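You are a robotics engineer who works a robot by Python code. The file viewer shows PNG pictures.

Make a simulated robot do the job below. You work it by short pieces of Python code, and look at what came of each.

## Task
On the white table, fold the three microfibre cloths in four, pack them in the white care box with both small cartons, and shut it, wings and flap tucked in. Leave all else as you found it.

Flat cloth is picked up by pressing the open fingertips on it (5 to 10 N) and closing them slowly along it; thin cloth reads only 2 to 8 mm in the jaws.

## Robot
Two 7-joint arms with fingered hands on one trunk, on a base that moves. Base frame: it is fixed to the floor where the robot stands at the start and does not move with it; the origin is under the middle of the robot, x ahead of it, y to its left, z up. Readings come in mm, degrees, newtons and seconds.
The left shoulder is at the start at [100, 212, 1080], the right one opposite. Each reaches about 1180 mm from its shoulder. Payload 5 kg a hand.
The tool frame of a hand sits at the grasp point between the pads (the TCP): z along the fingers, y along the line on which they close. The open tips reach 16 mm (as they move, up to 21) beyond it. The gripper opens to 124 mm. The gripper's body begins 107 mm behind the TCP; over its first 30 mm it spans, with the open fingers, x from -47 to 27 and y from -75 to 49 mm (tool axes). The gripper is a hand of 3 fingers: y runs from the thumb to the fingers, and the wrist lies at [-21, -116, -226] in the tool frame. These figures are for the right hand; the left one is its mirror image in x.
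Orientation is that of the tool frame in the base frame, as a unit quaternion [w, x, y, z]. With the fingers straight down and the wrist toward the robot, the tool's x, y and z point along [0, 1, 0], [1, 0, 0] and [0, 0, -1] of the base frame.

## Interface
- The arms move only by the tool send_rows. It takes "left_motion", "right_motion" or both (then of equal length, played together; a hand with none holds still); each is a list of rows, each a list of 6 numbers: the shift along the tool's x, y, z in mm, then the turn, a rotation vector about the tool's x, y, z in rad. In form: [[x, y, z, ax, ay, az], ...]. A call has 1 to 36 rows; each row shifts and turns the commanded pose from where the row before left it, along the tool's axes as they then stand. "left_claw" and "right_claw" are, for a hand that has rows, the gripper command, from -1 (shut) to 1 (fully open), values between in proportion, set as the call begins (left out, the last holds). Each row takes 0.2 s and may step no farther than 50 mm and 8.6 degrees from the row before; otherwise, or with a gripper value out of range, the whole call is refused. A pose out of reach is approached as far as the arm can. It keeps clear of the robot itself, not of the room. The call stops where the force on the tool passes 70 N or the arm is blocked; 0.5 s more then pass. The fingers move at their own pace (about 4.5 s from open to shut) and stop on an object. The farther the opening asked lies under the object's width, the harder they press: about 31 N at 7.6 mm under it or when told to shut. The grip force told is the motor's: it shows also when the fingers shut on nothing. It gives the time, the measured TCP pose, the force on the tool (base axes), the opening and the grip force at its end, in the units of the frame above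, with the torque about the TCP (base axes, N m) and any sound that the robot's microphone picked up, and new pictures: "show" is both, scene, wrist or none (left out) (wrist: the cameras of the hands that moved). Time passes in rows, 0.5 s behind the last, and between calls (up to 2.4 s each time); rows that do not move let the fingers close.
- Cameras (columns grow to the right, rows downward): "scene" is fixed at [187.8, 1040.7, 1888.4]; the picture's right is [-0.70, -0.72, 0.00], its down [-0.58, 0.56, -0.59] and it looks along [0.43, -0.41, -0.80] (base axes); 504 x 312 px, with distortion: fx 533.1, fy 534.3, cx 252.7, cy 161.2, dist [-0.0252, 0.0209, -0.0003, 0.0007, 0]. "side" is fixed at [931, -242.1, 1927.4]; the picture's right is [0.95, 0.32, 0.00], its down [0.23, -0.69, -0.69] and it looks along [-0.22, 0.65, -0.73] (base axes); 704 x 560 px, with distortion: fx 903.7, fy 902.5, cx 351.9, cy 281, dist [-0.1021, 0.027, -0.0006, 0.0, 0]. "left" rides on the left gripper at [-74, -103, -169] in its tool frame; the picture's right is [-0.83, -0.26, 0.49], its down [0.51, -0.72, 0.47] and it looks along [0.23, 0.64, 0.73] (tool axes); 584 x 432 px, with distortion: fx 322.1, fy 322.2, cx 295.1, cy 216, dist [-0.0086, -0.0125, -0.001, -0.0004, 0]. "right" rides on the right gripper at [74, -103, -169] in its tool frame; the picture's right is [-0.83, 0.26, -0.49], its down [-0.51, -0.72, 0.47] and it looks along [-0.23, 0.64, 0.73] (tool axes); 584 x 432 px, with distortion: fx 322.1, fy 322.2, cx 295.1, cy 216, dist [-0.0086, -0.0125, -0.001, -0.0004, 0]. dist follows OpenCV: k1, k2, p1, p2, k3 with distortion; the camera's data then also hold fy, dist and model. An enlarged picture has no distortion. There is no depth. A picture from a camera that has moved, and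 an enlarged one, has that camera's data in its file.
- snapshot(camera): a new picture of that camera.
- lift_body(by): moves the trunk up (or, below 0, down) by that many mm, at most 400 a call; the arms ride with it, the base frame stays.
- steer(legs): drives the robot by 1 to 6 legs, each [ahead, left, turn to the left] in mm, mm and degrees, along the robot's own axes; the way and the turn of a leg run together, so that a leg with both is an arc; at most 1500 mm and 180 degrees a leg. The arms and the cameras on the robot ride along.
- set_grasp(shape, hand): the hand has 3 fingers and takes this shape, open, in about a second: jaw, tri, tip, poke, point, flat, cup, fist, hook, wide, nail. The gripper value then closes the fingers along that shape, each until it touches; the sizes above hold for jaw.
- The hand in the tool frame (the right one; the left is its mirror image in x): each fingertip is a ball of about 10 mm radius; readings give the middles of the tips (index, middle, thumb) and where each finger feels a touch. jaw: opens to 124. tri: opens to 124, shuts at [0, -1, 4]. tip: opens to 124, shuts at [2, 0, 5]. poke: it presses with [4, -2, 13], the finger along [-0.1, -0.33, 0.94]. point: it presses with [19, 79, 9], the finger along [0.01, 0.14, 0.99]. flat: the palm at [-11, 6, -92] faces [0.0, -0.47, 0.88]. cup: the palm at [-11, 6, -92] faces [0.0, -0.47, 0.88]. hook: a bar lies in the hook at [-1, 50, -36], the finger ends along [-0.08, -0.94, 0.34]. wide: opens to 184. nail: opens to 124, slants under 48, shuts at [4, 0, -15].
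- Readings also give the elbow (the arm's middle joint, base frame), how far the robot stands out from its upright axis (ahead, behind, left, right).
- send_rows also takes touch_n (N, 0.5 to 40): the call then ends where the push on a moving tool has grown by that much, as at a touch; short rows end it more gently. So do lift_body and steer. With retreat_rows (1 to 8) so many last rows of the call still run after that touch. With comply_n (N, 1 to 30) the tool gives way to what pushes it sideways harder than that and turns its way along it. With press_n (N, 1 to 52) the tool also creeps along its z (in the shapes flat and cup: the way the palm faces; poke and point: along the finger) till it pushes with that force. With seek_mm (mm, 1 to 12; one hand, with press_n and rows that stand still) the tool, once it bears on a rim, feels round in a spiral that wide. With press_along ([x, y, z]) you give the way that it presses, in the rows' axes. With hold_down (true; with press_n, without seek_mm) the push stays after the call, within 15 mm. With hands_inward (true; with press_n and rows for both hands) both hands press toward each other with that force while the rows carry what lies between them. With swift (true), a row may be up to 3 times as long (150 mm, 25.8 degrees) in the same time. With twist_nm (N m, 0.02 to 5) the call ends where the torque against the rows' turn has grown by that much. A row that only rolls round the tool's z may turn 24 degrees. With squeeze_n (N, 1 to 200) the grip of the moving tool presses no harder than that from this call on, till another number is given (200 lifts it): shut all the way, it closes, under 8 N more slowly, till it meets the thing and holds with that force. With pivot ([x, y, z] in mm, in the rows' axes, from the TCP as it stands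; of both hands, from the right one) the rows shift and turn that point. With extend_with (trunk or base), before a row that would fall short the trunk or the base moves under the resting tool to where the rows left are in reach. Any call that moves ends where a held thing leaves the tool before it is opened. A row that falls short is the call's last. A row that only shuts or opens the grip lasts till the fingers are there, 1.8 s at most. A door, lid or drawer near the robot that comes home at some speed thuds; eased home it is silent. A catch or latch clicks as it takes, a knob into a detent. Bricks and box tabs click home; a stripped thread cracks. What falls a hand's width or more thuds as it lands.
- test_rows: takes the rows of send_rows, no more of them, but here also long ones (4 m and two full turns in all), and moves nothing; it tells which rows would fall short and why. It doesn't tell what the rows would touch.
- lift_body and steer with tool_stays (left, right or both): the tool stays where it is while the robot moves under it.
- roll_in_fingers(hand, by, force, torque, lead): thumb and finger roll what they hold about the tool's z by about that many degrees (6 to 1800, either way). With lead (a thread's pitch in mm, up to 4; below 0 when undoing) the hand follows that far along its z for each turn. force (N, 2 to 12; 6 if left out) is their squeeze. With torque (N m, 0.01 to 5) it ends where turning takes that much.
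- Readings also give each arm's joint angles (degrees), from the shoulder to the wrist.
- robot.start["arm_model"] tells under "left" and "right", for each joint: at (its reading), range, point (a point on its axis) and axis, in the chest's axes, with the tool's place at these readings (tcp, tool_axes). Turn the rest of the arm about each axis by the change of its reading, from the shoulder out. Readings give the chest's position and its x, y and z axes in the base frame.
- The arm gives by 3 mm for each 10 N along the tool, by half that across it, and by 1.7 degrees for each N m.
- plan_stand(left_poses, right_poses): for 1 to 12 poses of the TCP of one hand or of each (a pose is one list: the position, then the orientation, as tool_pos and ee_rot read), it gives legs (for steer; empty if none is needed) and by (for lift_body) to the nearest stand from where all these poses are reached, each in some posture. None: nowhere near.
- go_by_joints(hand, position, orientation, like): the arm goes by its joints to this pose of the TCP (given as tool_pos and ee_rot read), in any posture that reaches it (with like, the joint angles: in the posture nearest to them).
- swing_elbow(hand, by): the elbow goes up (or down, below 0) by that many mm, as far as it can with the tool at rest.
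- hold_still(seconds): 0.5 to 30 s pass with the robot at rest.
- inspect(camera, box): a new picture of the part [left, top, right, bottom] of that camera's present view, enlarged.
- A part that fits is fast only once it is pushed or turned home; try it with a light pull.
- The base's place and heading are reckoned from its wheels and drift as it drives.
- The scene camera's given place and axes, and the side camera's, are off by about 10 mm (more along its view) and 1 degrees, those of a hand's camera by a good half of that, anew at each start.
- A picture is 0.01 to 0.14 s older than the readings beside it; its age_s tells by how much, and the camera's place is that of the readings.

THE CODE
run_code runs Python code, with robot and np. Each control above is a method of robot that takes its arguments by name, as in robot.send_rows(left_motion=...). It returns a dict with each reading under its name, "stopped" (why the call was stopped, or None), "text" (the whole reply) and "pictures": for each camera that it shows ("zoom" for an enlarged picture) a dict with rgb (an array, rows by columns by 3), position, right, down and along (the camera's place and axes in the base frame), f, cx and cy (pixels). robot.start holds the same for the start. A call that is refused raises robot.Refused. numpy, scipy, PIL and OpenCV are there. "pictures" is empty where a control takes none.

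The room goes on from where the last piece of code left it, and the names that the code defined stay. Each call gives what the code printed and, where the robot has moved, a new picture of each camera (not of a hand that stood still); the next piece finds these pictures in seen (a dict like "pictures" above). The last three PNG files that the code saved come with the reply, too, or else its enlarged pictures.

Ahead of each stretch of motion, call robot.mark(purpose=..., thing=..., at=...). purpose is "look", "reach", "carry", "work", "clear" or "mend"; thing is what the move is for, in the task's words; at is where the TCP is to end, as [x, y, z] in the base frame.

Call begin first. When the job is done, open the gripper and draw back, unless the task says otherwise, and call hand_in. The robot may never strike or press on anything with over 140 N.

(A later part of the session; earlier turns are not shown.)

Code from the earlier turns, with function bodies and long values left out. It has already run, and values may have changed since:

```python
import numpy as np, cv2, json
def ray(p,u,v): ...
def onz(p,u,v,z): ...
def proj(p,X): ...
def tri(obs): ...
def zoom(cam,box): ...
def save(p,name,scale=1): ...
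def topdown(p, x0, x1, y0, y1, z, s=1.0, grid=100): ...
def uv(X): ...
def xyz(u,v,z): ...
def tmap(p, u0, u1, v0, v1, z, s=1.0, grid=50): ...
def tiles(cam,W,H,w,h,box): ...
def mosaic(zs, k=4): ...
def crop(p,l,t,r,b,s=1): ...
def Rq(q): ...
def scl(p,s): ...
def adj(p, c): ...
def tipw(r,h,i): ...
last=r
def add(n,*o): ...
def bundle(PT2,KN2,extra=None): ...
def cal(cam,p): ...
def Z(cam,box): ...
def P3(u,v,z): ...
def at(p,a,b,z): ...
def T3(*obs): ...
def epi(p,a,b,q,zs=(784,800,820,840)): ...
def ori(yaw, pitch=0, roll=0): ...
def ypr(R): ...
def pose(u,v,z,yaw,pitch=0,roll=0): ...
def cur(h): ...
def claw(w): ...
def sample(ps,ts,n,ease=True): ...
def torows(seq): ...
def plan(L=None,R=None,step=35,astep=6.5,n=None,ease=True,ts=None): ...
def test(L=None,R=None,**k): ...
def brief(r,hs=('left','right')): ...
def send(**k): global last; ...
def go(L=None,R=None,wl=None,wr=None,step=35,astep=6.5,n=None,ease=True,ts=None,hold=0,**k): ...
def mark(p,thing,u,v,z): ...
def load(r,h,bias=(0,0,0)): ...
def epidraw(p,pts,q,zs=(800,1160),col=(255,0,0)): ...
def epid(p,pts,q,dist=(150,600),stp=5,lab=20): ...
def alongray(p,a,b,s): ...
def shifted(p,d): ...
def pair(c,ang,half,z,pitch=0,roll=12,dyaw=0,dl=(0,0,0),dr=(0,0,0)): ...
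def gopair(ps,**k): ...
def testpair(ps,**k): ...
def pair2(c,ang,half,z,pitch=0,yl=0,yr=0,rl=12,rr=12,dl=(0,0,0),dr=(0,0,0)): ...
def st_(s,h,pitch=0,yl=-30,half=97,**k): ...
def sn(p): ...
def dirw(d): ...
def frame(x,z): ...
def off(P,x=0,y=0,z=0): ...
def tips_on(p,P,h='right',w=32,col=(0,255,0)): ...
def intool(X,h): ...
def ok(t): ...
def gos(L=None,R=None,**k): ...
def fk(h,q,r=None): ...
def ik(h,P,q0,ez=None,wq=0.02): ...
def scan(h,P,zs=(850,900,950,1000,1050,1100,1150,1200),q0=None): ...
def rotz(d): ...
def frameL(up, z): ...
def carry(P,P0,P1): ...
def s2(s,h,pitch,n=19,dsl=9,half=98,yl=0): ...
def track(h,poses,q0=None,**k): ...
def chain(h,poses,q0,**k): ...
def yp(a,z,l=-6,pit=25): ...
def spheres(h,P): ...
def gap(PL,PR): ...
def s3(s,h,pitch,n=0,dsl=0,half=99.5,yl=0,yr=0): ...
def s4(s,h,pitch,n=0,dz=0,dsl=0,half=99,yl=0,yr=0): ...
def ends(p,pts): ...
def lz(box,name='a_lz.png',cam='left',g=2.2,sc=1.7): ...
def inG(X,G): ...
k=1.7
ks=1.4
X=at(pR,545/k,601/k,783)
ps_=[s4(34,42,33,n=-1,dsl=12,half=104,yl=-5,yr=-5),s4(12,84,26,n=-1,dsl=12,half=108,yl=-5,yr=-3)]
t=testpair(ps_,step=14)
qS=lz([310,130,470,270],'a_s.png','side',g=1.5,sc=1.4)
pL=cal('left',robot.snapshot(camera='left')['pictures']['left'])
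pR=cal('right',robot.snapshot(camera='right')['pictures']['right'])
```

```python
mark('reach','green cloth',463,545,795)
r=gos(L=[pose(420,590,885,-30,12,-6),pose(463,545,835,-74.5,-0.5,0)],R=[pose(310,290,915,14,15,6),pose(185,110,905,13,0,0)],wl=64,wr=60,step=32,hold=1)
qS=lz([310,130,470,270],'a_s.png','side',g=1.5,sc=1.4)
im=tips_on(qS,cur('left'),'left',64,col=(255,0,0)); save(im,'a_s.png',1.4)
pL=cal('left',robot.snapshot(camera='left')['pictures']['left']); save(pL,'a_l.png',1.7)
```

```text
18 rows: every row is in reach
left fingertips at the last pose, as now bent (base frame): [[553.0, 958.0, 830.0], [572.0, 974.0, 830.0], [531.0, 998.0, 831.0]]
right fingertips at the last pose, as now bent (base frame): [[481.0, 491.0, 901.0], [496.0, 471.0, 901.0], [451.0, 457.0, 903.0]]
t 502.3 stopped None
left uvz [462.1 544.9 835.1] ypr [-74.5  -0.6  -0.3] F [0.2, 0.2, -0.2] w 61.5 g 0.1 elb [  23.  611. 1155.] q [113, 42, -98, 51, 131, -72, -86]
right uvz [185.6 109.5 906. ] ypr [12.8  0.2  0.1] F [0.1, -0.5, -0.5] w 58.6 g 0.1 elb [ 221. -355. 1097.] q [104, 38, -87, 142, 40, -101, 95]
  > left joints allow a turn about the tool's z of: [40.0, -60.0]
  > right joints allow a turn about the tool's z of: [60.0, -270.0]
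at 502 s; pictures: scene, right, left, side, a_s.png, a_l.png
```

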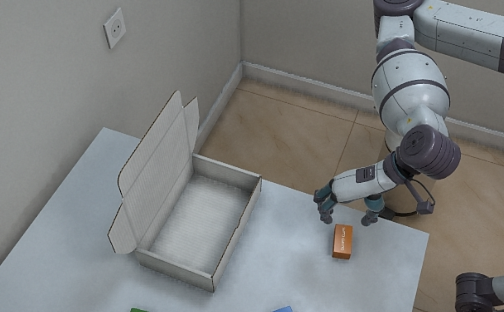

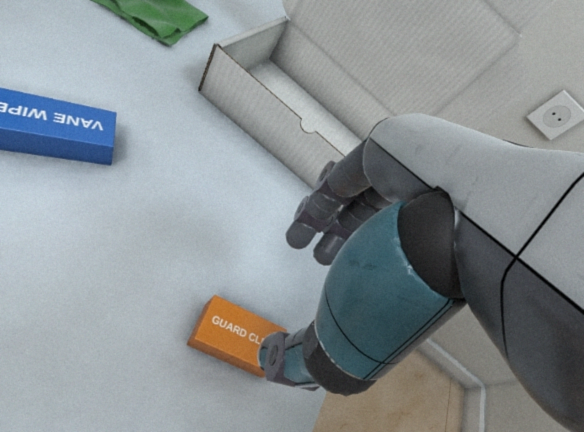

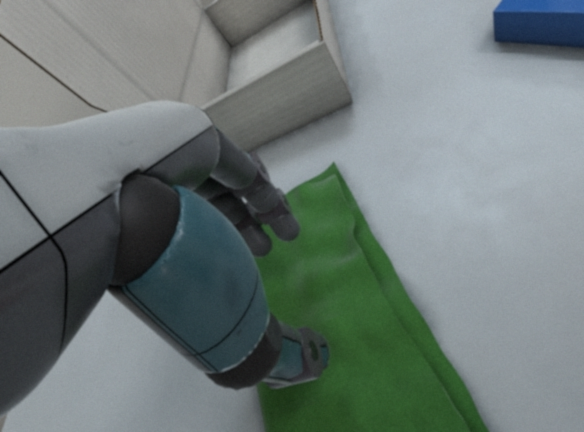

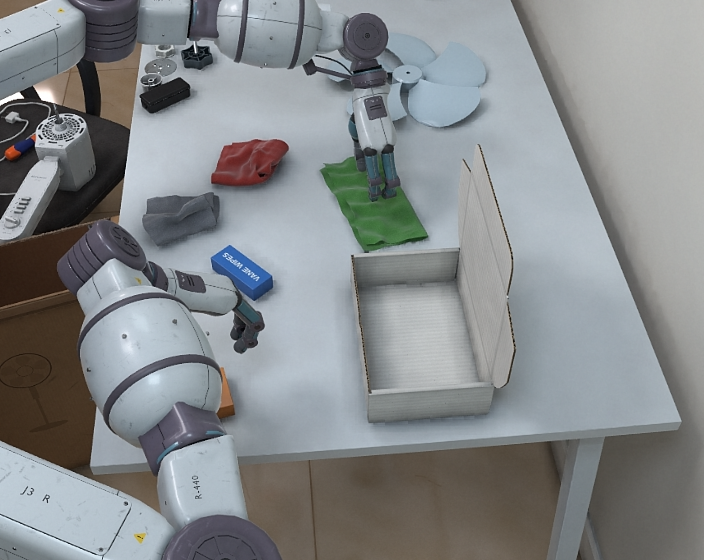

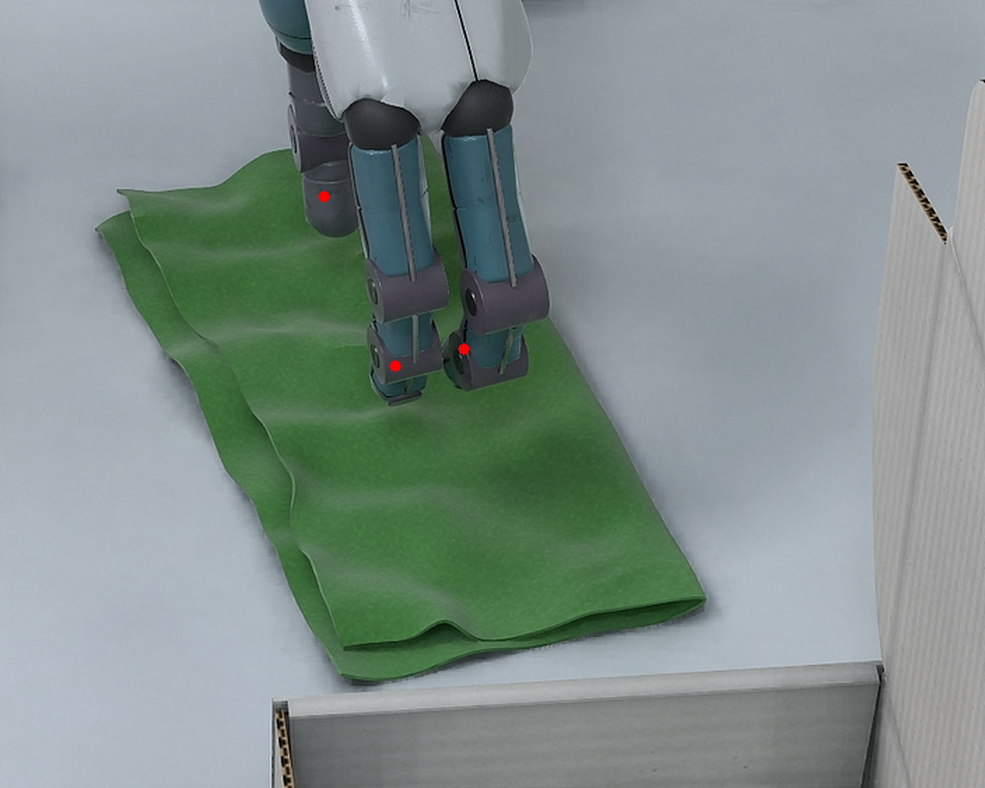

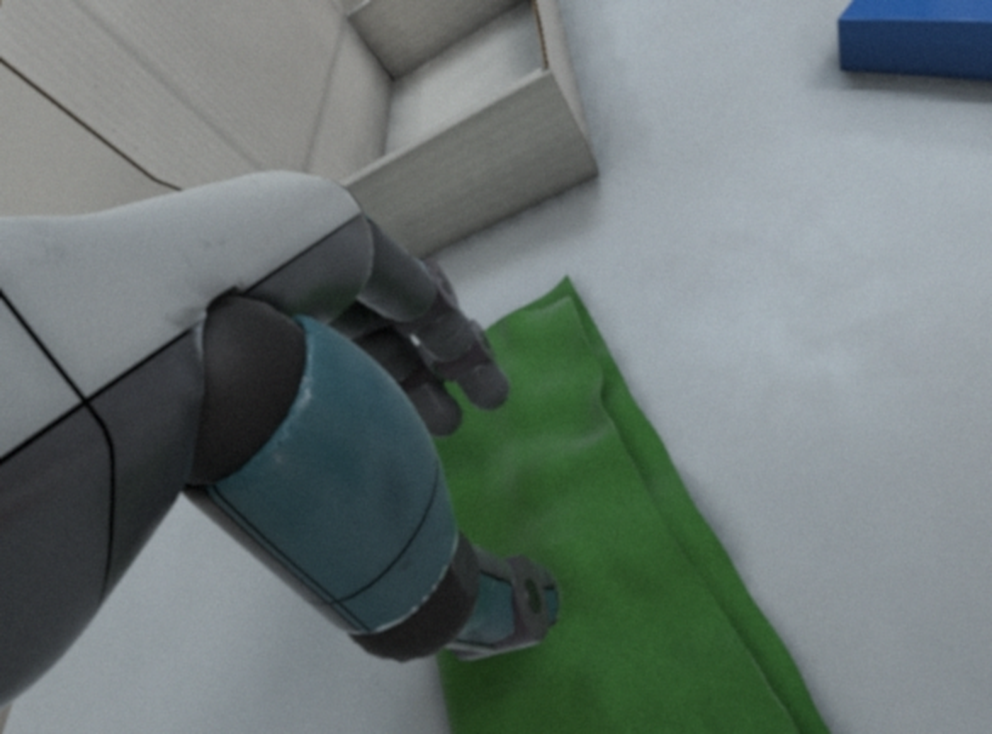

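```python
ax=np.array([np.cos(np.radians(105.5)),np.sin(np.radians(105.5))]); ac=np.array([ax[1],-ax[0]])
cs=[at(qS,a/ks,b/ks,z) for a,b,z in ((96,230,785),(118,190,792),(408,112,795),(342,678,785),(343,648,790),(706,600,790))]
for c in cs: print(c,round(c[:2]@ax,1),round(c[:2]@ac,1))
Xc=uv(cur('left')[0]); print('tcp',Xc[:2]@ax,Xc[:2]@ac)
for a,b,z in ((568,276,779),(570,297,785)): X=at(pL,a/k,b/k,z); print(X,X[:2]@ax,X[:2]@ac)
X=at(qS,331/ks,213/ks,835-4+7); print('thumb true',X,X[:2]@ax,X[:2]@ac,'pred',uv(cur('left')[0]+cur('left')[1]@np.array(last['left_fingertips'][2]))[:2]@ax)
```

```text
[376.  631.5 785. ] 508.1 531.1
[384.7 644.  792. ] 517.8 542.8
[489.1 674.4 795. ] 519.2 651.6
[439.5 405.9 785. ] 273.7 532.0
[440.6 414.3 790. ] 281.5 535.3
[558.6 426.1 790. ] 261.3 652.2
tcp 401.582616377054 590.9494795142823
[440.4 409.3 779. ] 276.69656651663445 533.7951767716711
[439. 430. 785.] 296.9946013554208 537.9613694704783
thumb true [451.3 570.4 838. ] 429.04045406361547 587.3439344013985 pred 443.2152600962373
at 502 s; pictures: none, as the robot has not moved
```

```python
r=go(L=[pose(462.5,547,803,-74.5,-0.5,0)],wl=66,step=14)
r=send(left_motion=[[0.]*6]*7,press_n=9)
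print(load(r,'left'))
r=send(left_motion=[[0.]*6]*14,left_claw=-1,press_n=10)
print(r['left_fingertips'])
qS=lz([310,130,470,270],'a_s.png','side',g=1.5,sc=1.4)
pL=cal('left',robot.snapshot(camera='left')['pictures']['left']); save(pL,'a_l.png',1.7)
```

```text
t 503.4 stopped None
left uvz [463.  547.7 803.3] ypr [-74.4  -0.7   0.1] F [-0.3, 0.1, -0.1] w 65.2 g 0.1 elb [  27.  605. 1141.] q [111, 41, -98, 49, 132, -70, -89]
  > left joints allow a turn about the tool's z of: [30.0, -60.0]
t 505.4 stopped None
left uvz [462.8 547.2 793.4] ypr [-74.4  -0.2   0.3] F [-0.9, 1.1, 8.9] w 65.5 g 0.1 elb [  29.  601. 1133.] q [110, 41, -97, 48, 132, -70, -90]
  > left_mean force: [-0.82, 0.44, 5.78]
  > right_mean force: [0.05, -0.39, -0.37]
  > left joints allow a turn about the tool's z of: [30.0, -60.0]
[ 1.4 25.4]
t 510.7 stopped None
left uvz [463.  547.6 793.2] ypr [-74.4  -0.7   0.4] F [-1.5, 0.5, 11.3] w 0.0 g 31.2 elb [  29.  603. 1132.] q [110, 41, -97, 48, 131, -70, -90]
  > left_mean force: [-1.38, 0.79, 9.85]
  > right_mean force: [0.07, -0.49, -0.43]
  > left joints allow a turn about the tool's z of: [30.0, -60.0]
[[-9.1, 2.8, 5.3], [16.8, -0.1, 4.3], [-0.2, -15.5, 4.4]]
at 511 s; pictures: scene, left, side, a_s.png, a_l.png
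```

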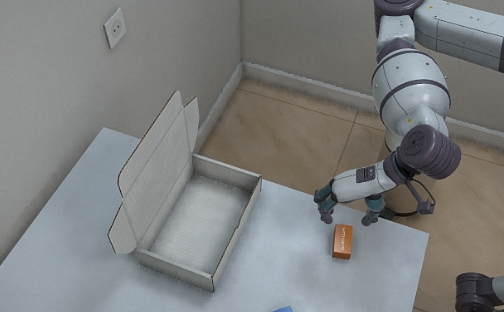

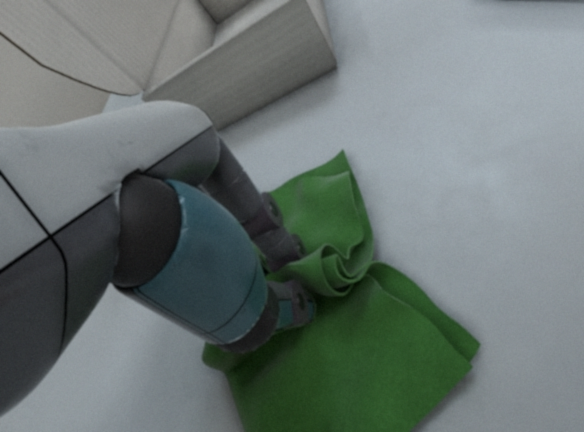

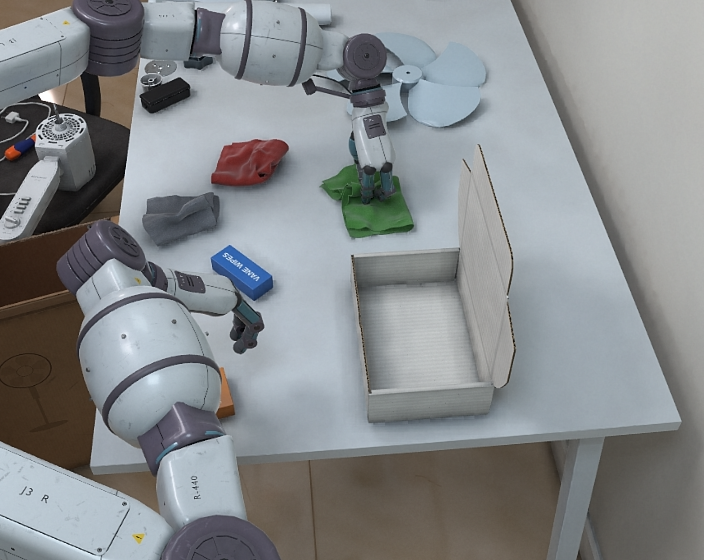

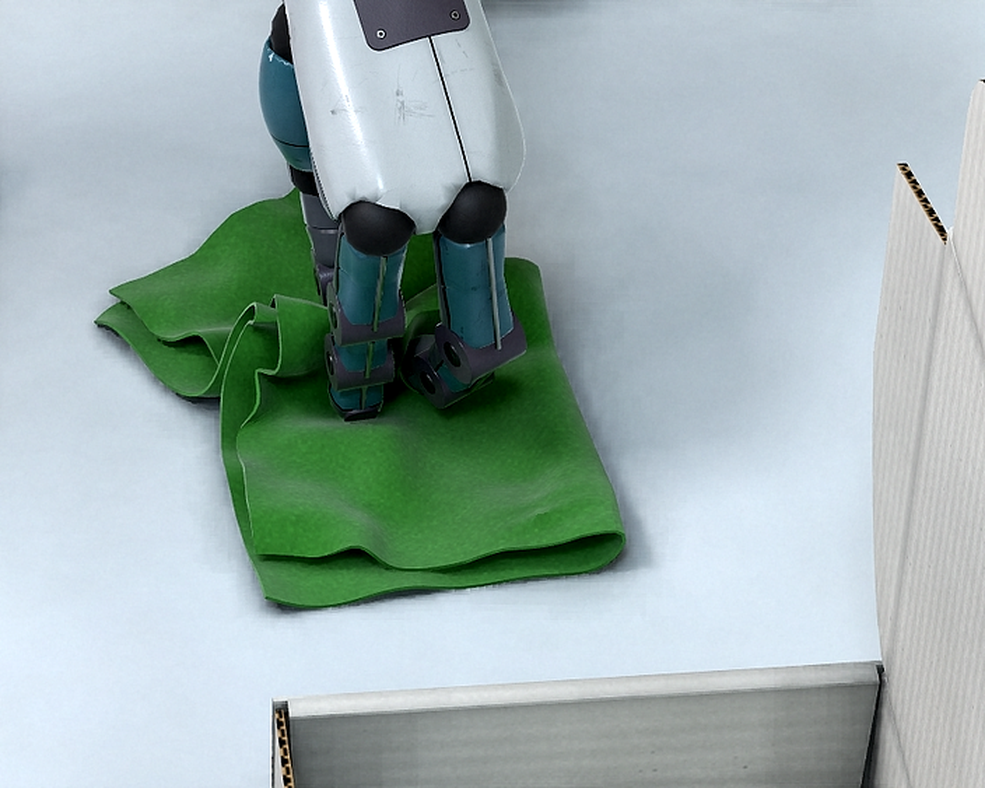

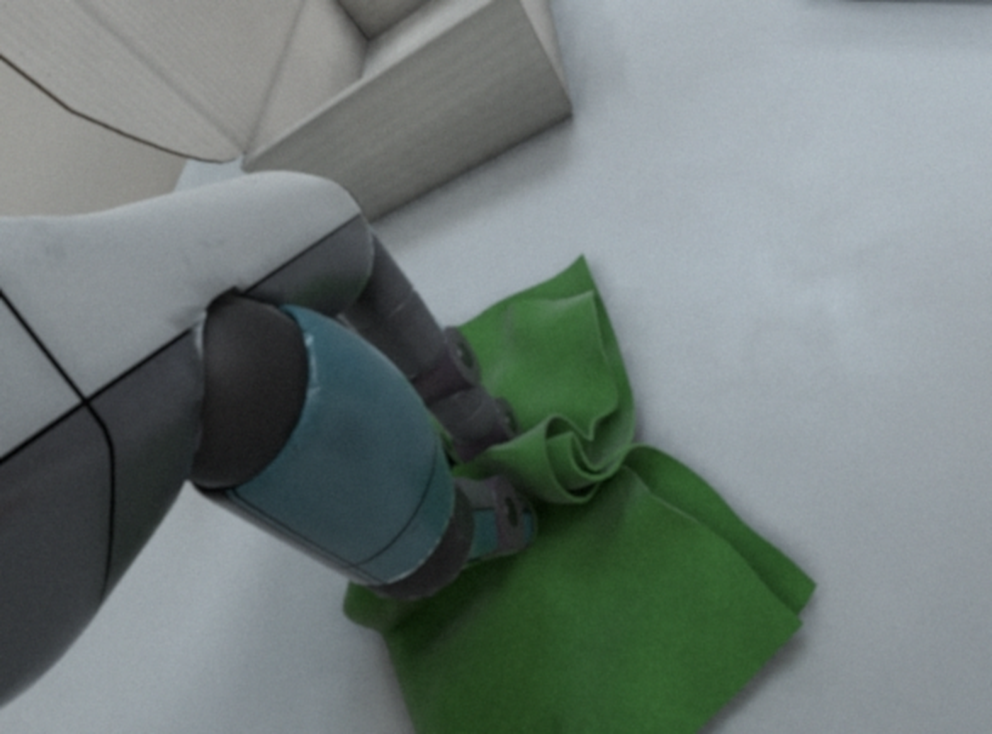

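```python
lay=[pose(498,335,950,-90,-25,5),pose(498,282,905,-90,-38,5),pose(498,242,870,-90,-38,5),pose(498,212,840,-90,-37,5),pose(498,194,814,-90,-35,5)]
pre=[pose(466,540,880,-77,-1,0),pose(482,490,945,-85,-8,2),pose(496,425,958,-90,-15,4)]
t=test(pre+lay,None,step=30)
mark('carry','green cloth',498,194,814)
r=gos(L=pre,step=22,hold=3)
print(r['left_fingertips'])
qS=lz([320,120,470,270],'a_s.png','side',g=1.5,sc=1.4)
pL=cal('left',robot.snapshot(camera='left')['pictures']['left']); save(pL,'a_l.png',1.7)
qR=lz([60,0,330,170],'a_r.png','right',g=1.5,sc=1.7)
```

```text
23 rows: every row is in reach
left fingertips at the last pose, as now bent (base frame): [[712.0, 670.0, 804.0], [735.0, 681.0, 809.0], [714.0, 687.0, 816.0]]
15 rows: every row is in reach
left fingertips at the last pose, as now bent (base frame): [[617.0, 880.0, 947.0], [640.0, 892.0, 950.0], [618.0, 900.0, 953.0]]
t 514.4 stopped None
left uvz [496.3 426.1 953.3] ypr [-90.2 -14.6   3.8] F [-0.5, 0.8, 0.2] w 0.0 g 31.0 elb [  70.  567. 1235.] q [125, 34, -101, 62, 119, -76, -80]
  > left_mean force: [-0.4, 0.7, 0.1]
  > right_mean force: [0.01, -0.44, -0.47]
  > left joints allow a turn about the tool's z of: [100.0, -230.0]
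[[-9.1, 2.8, 5.3], [16.8, -0.1, 4.3], [-0.2, -15.5, 4.4]]
at 515 s; pictures: scene, left, side, a_s.png, a_l.png, a_r.png
```

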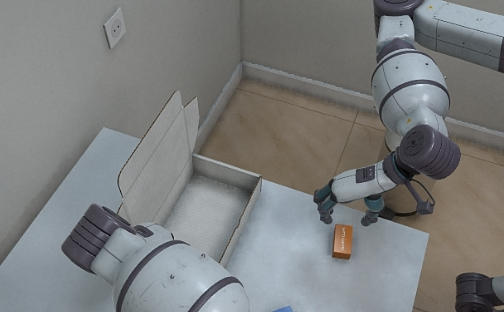

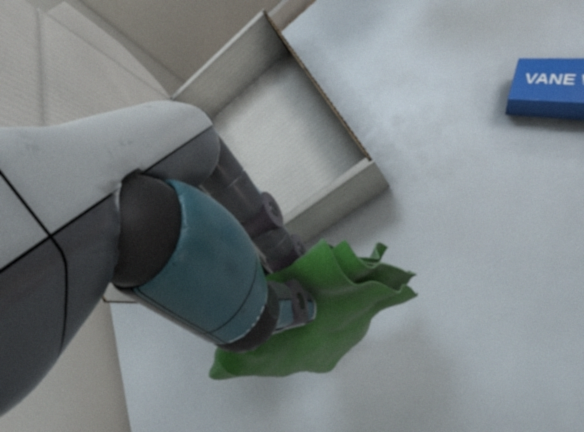

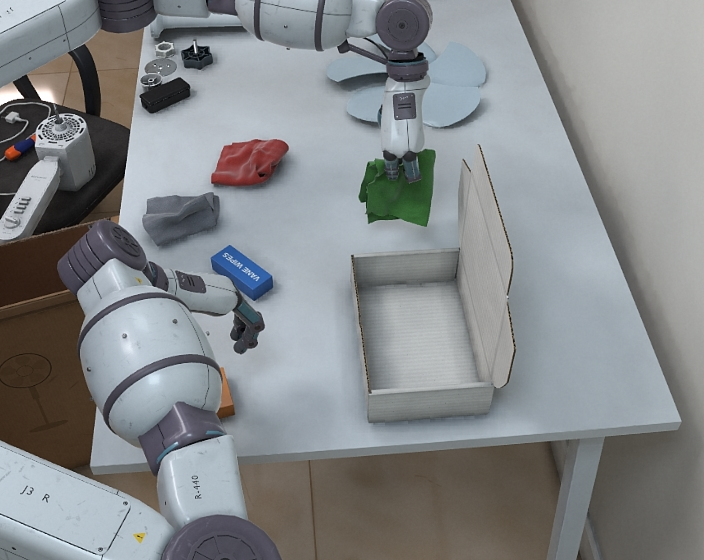

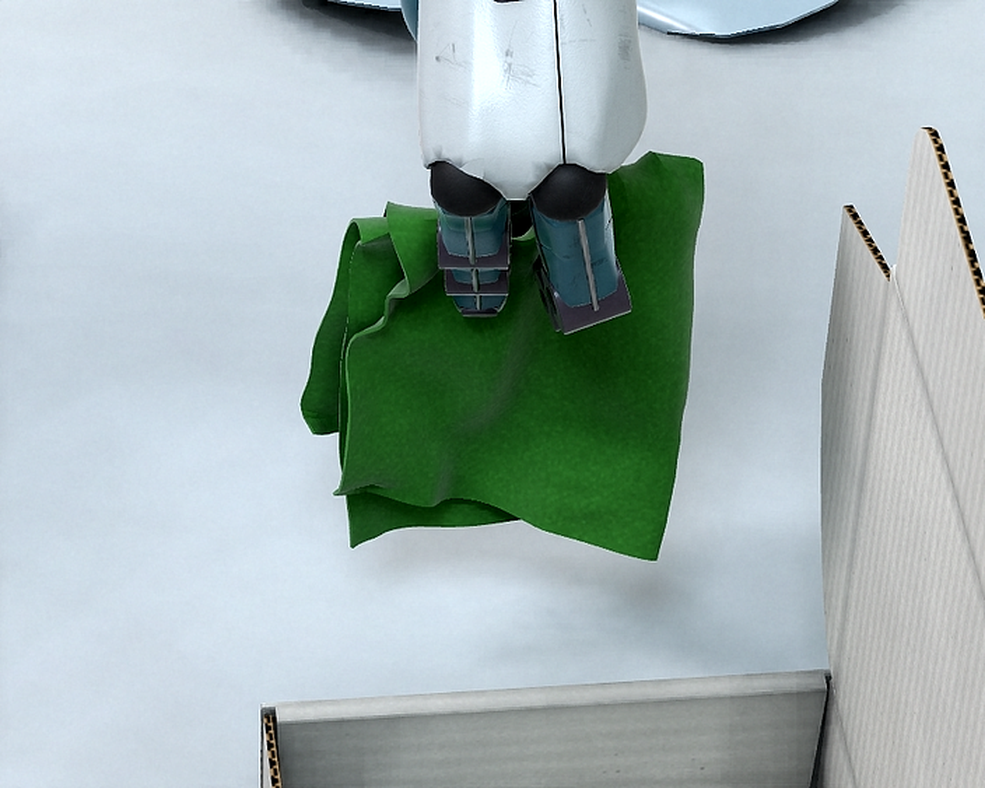

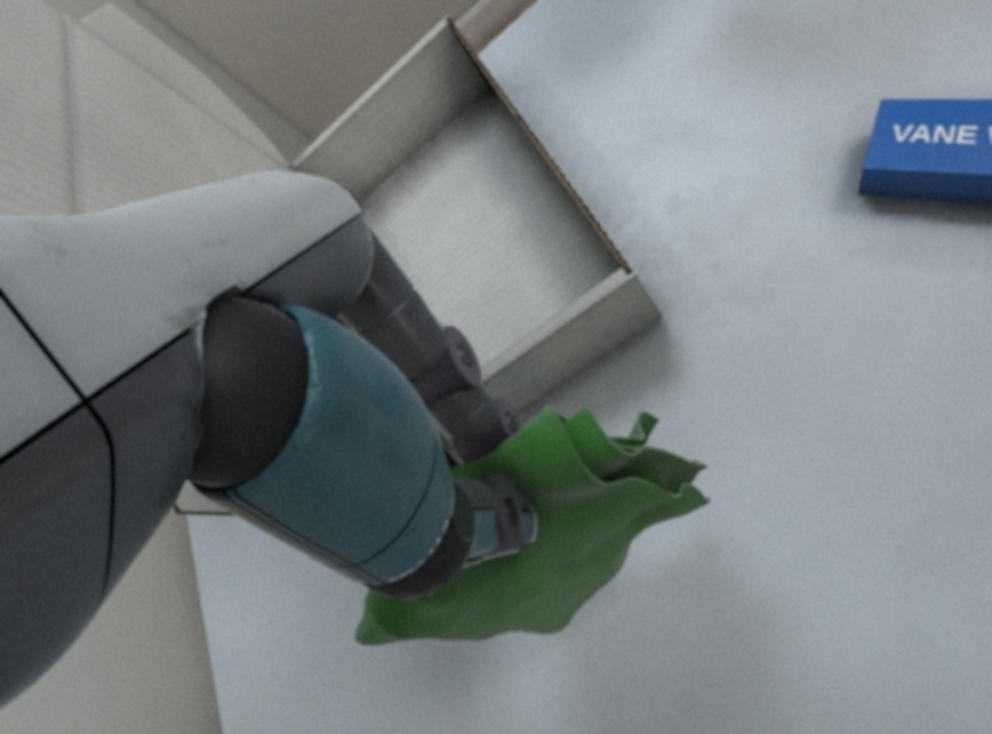

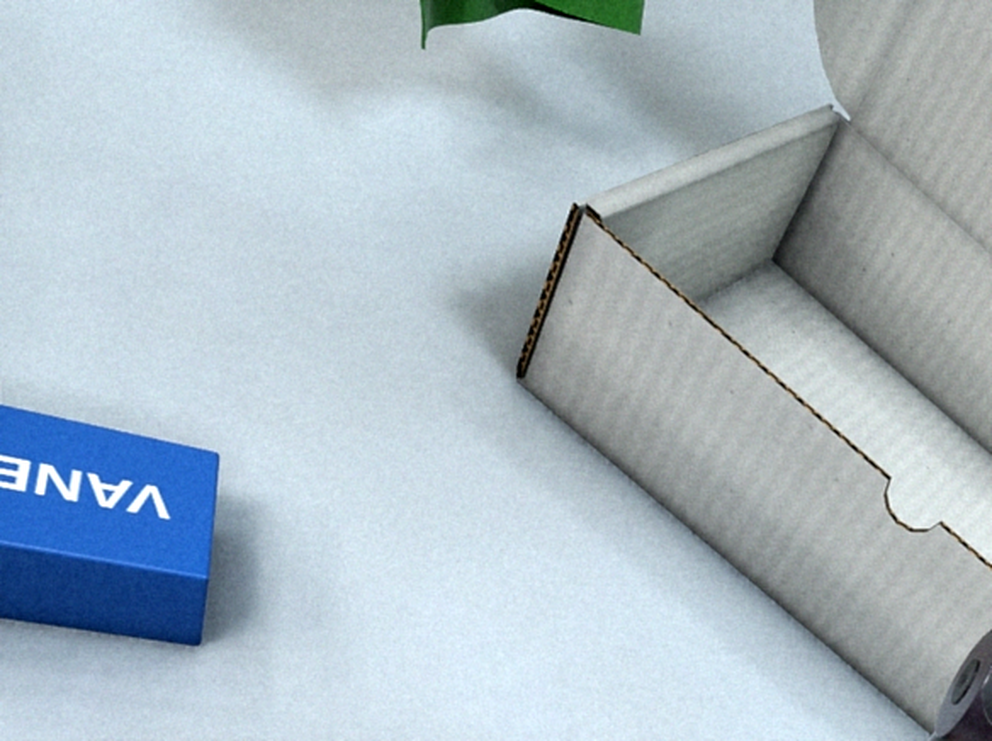

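```python
print('f inner',T3((qS,352/ks,548/ks),(qR,423/k,48/k)),T3((qS,352/ks,548/ks),(pL,657/k,418/k)))
print('f crease',T3((qS,657/ks,560/ks),(qR,640/k,35/k)))
print('f outer',T3((qS,334/ks,494/ks),(pL,643/k,412/k)))
for a,b in ((318,435),(302,408)):
    for c,d in ((708,466),(710,500)): print((a,b),(c,d),T3((qS,a/ks,b/ks),(pL,c/k,d/k)))
print('ridge end',T3((qS,700/ks,162/ks),(pL,358/k,638/k)))
qL=lz([330,215,440,325],'a_l.png','left',g=1.8,sc=1.7)
qS2=lz([345,160,400,230],'a_s.png','side',g=2,sc=1.4)
```

```text
f inner (array([448.6, 415.3, 835.8]), [2.7, 2.7]) (array([445.8, 410.6, 843.9]), [2.0, 2.0])
f crease (array([547.2, 391.7, 844. ]), [3.2, 3.2])
f outer (array([443.6, 411. , 868.7]), [2.1, 2.1])
(318, 435) (708, 466) (array([436.7, 446.7, 862.4]), [3.1, 3.1])
(318, 435) (710, 500) (array([441.6, 459.3, 851.1]), [0.4, 0.4])
(302, 408) (708, 466) (array([433.7, 448.3, 873.4]), [0.8, 0.8])
(302, 408) (710, 500) (array([438.3, 460.4, 862.8]), [2.6, 2.6])
ridge end (array([563.4, 454.8, 964.2]), [1.2, 1.2])
at 515 s; pictures: a_l.png, a_s.png
```

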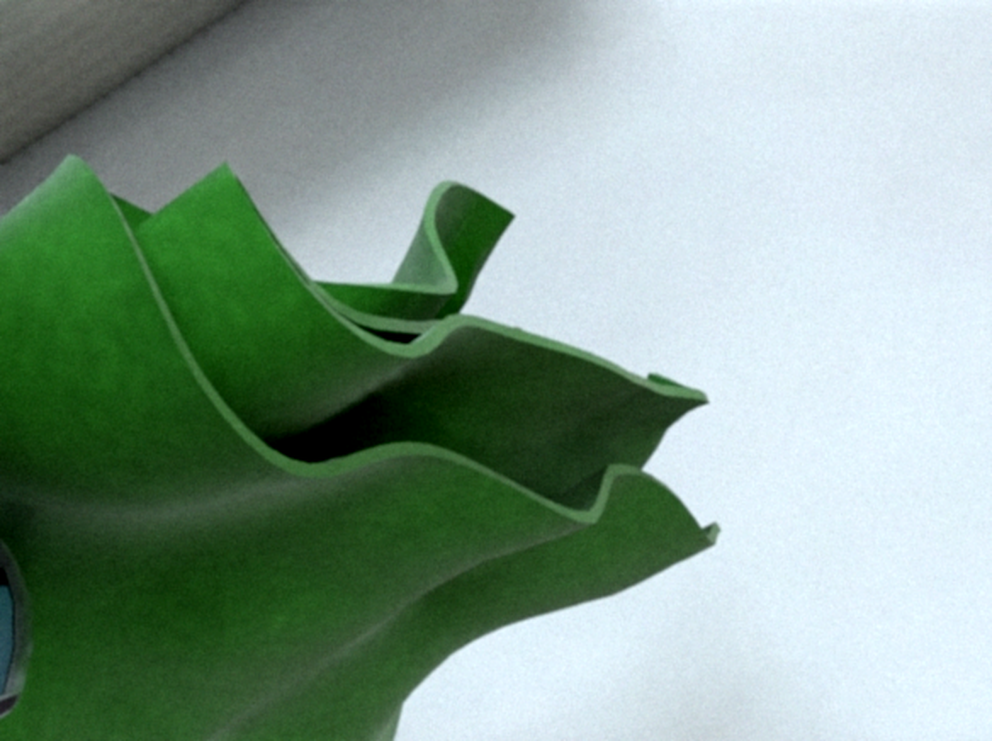

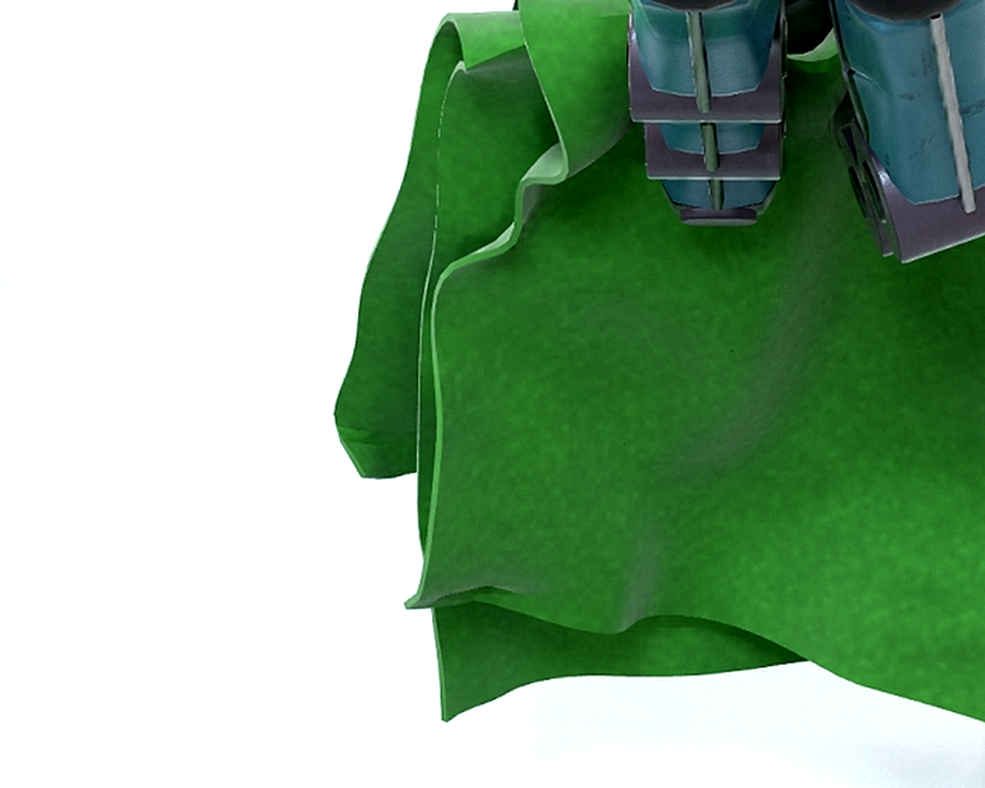

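```python
lay=[pose(501,378,917,-90,-25,5),pose(502,312,904,-90,-36,5),pose(502,270,888,-90,-38,5),pose(502,238,865,-90,-38,5),pose(502,213,838,-90,-37,5)]
r=gos(L=lay,step=18,hold=2)
qS=lz([335,215,500,400],'a_s.png','side',g=1.3,sc=1.4)
qC=lz([120,140,280,300],'a_c.png','scene',g=1.5,sc=1.8)
pL=cal('left',robot.snapshot(camera='left')['pictures']['left']); save(pL,'a_l.png',1.7)
```

```text
18 rows: every row is in reach
left fingertips at the last pose, as now bent (base frame): [[708.0, 690.0, 831.0], [732.0, 701.0, 836.0], [711.0, 706.0, 844.0]]
t 518.6 stopped None
left uvz [501.7 212.5 837.7] ypr [-90.  -37.1   5.2] F [-1.1, 1.3, 0.3] w 0.0 g 30.6 elb [ 161.  415. 1226.] q [124, 13, -114, 68, 100, -68, -52]
  > left_mean force: [-0.84, 1.49, 0.34]
  > right_mean force: [-0.09, -0.29, -0.34]
  > left joints allow a turn about the tool's z of: [70.0, -220.0]
at 519 s; pictures: scene, left, side, a_s.png, a_c.png, a_l.png
```

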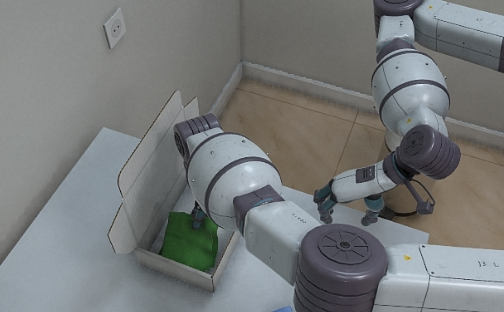

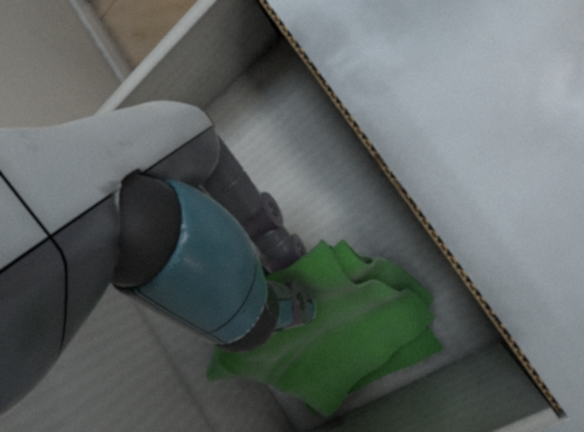

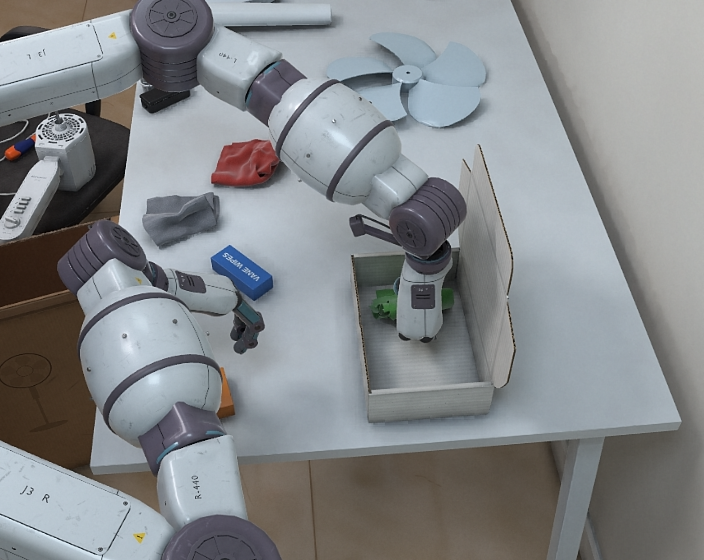

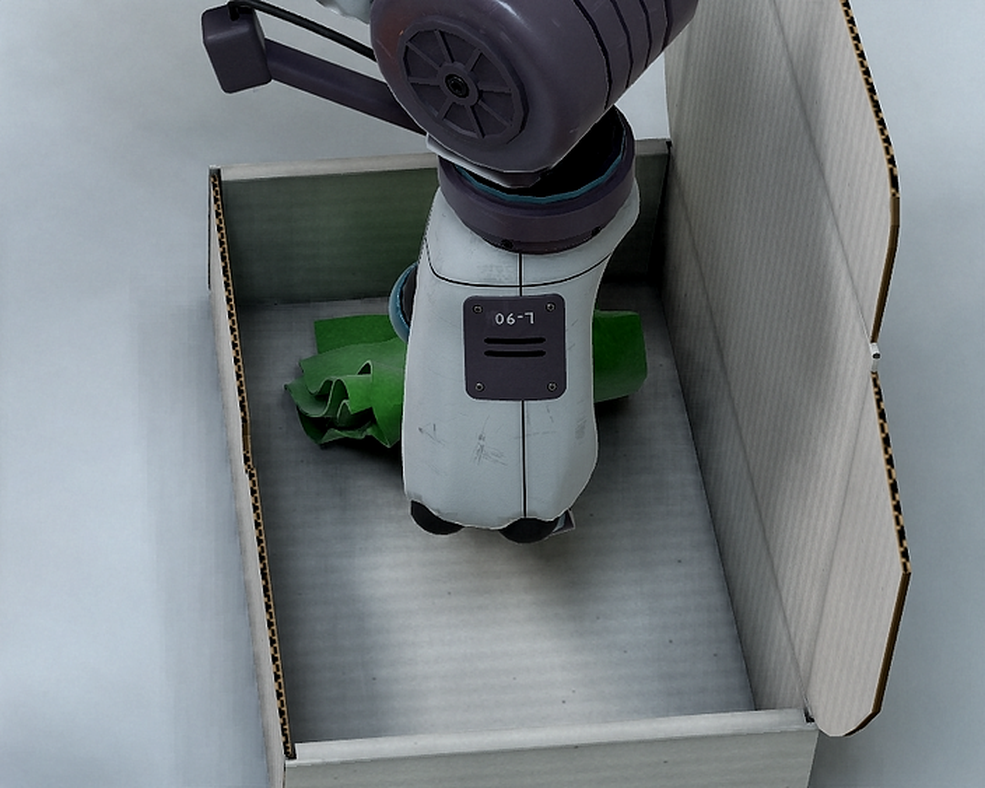

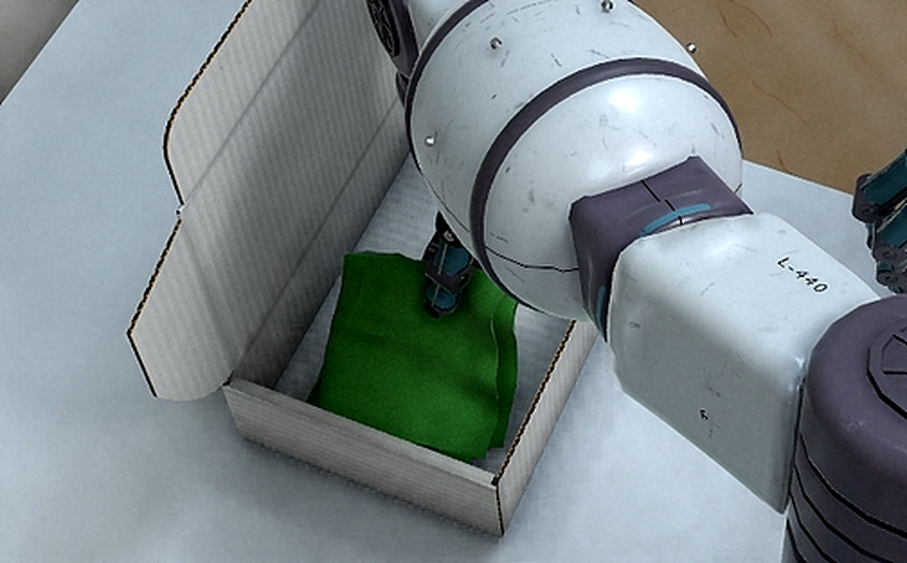

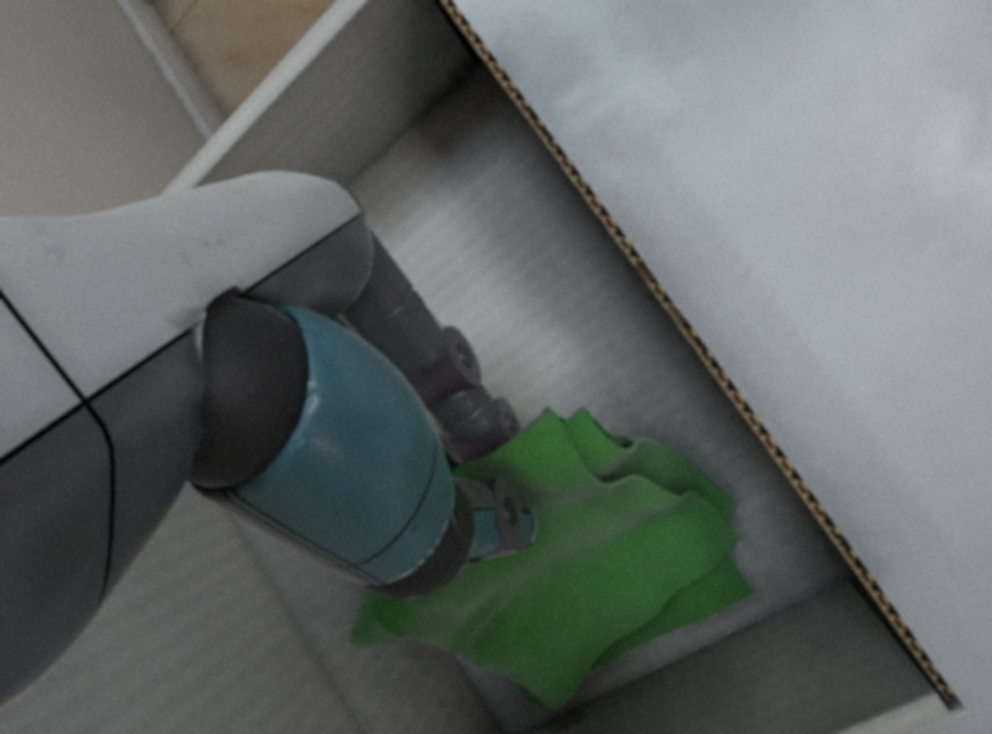

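```python
ends(pL,dict(bot=(752/k,592/k,784),top_u=(738/k,540/k,795),top_crease=(558/k,710/k,800),wallbase=(853/k,572/k,784),wallbase2=(530/k,730/k,784),walltop=(955/k,705/k,852)))
print(T3((pL,752/k,592/k),(qS,315/ks,319/ks)),T3((pL,955/k,705/k),(qS,213/ks,168/ks)))
print(T3((qC,486/1.8,457/1.8),(pL,738/k,540/k)),T3((qC,503/1.8,447/1.8),(pL,735/k,505/k)))
print(T3((qC,345/1.8,255/1.8),(qS,647/ks,385/ks)))
```

```text
bot [453.7 315.4 784. ]
top_u [444.9 289.2 795. ]
top_crease [552.8 318.4 800. ]
wallbase [415.4 325.4 784. ]
wallbase2 [581.7 330.3 784. ]
walltop [413.1 336.  852. ]
(array([454.3, 320.9, 772.2]), [1.2, 1.2]) (array([413.3, 349.8, 834. ]), [0.7, 0.7])
(array([441.8, 286.7, 799.8]), [2.5, 2.5]) (array([435.4, 275.2, 796.7]), [2.5, 2.5])
(array([567.8, 210.4, 846.5]), [3.5, 3.5])
at 519 s; pictures: none, as the robot has not moved
```

```python
r=gos(L=[pose(502,203,824,-90,-36,4),pose(502,196,814,-90,-35,4)],step=8)
mark('clear','green cloth',490,175,920)
r=go(L=[pose(502,195,819,-90,-35,4)],wl=27,n=5,hold=2)
r=gos(L=[pose(501,178,845,-90,-33,4),pose(490,175,925,-88,-24,4)],step=22,hold=1)
qC=lz([120,140,280,300],'a_c.png','scene',g=1.5,sc=1.8)
pL=cal('left',robot.snapshot(camera='left')['pictures']['left']); save(np.clip((np.asarray(pL['rgb'])-30.)*1.8,0,255),'a_l.png',1.7)
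```

```text
5 rows: every row is in reach
left fingertips at the last pose, as now bent (base frame): [[715.0, 674.0, 808.0], [739.0, 686.0, 812.0], [717.0, 691.0, 820.0]]
t 520.0 stopped None
left uvz [502.3 196.  813.9] ypr [-90.  -35.1   3.7] F [-0.7, 1.7, 0.6] w 0.0 g 31.0 elb [ 165.  403. 1205.] q [122, 12, -113, 65, 101, -67, -52]
  > left joints allow a turn about the tool's z of: [60.0, -200.0]
t 522.1 stopped None
left uvz [501.1 195.1 819.4] ypr [-89.9 -34.6   4.2] F [-0.7, 1.4, 0.3] w 27.3 g 0.0 elb [ 165.  406. 1212.] q [123, 12, -113, 66, 102, -66, -52]
  > left_mean force: [-0.7, 1.34, 0.27]
  > right_mean force: [-0.12, -0.27, -0.47]
  > left joints allow a turn about the tool's z of: [60.0, -200.0]
7 rows: every row is in reach
left fingertips at the last pose, as now bent (base frame): [[723.0, 632.0, 910.0], [744.0, 642.0, 912.0], [711.0, 675.0, 931.0]]
t 524.0 stopped None
left uvz [490.  173.9 924.6] ypr [-88.1 -24.1   4.2] F [-0.6, 1.1, 0.0] w 27.3 g 0.1 elb [ 145.  450. 1252.] q [127, 18, -105, 72, 108, -68, -51]
  > left joints allow a turn about the tool's z of: [110.0, -220.0]
at 524 s; pictures: scene, left, side, a_c.png, a_l.png
```

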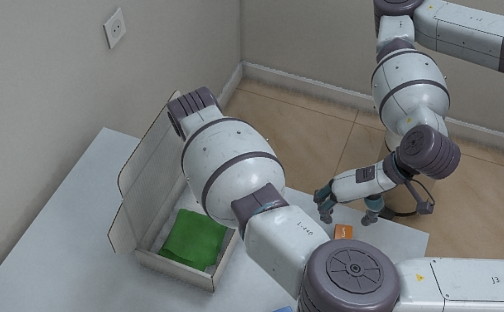

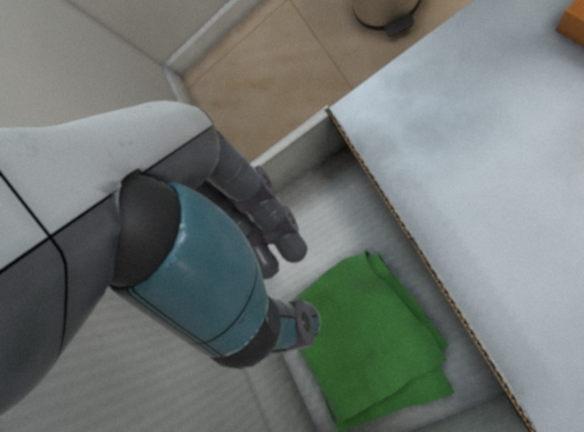

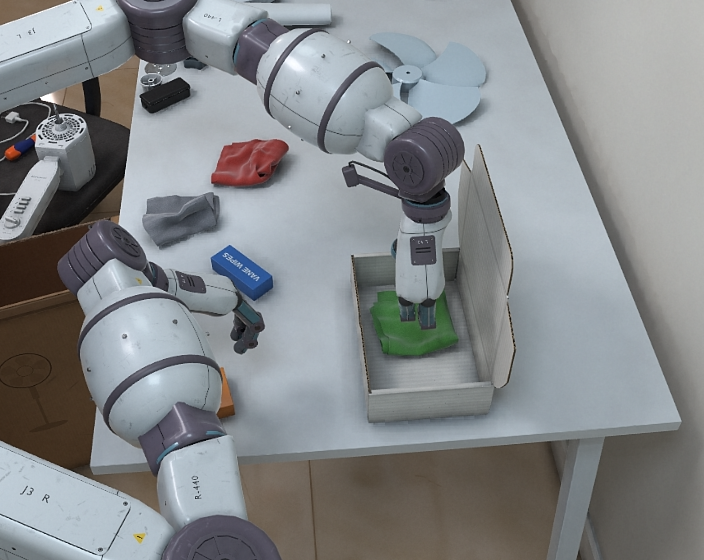

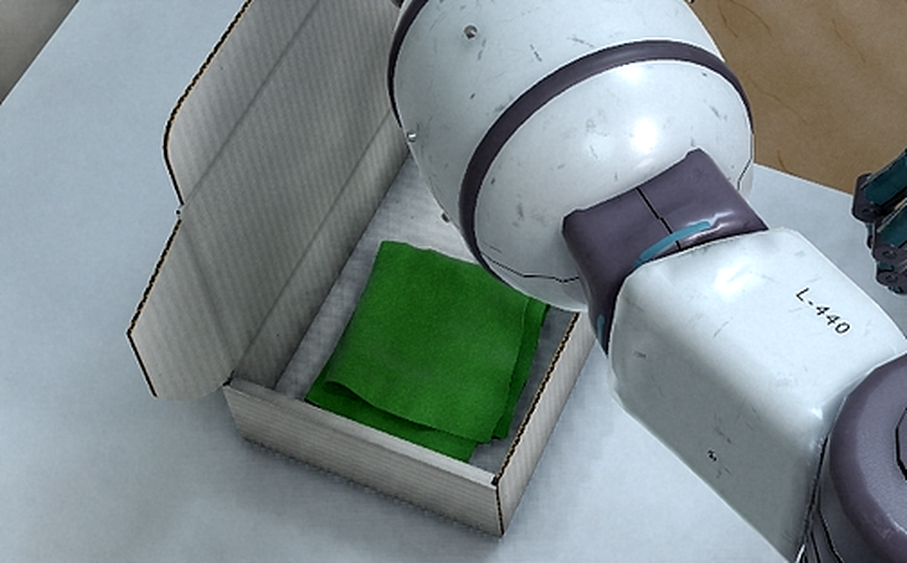

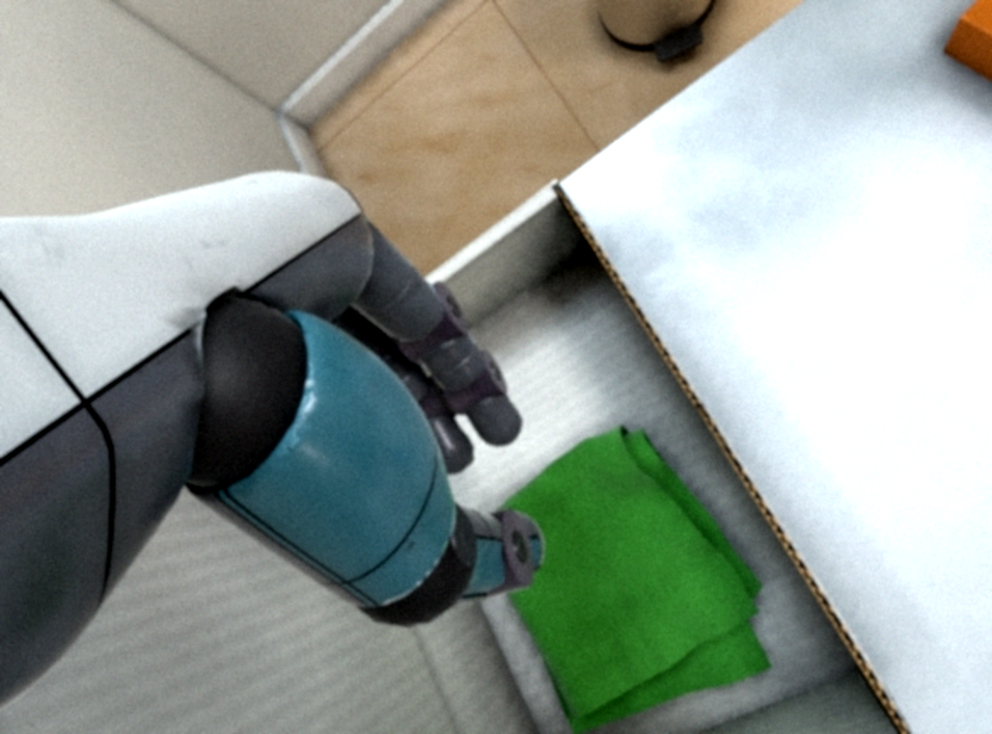

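```python
qL=lz([280,235,480,432],'a_l.png','left',g=2.0,sc=1.7)
im=tmap(pL,390,620,100,350,790,s=3.4); save(np.clip((im-30.)*1.8,0,255),'a_map.png')
qS=lz([335,245,500,400],'a_s.png','side',g=1.4,sc=1.4)
```

```text
at 524 s; pictures: a_l.png, a_map.png, a_s.png
```

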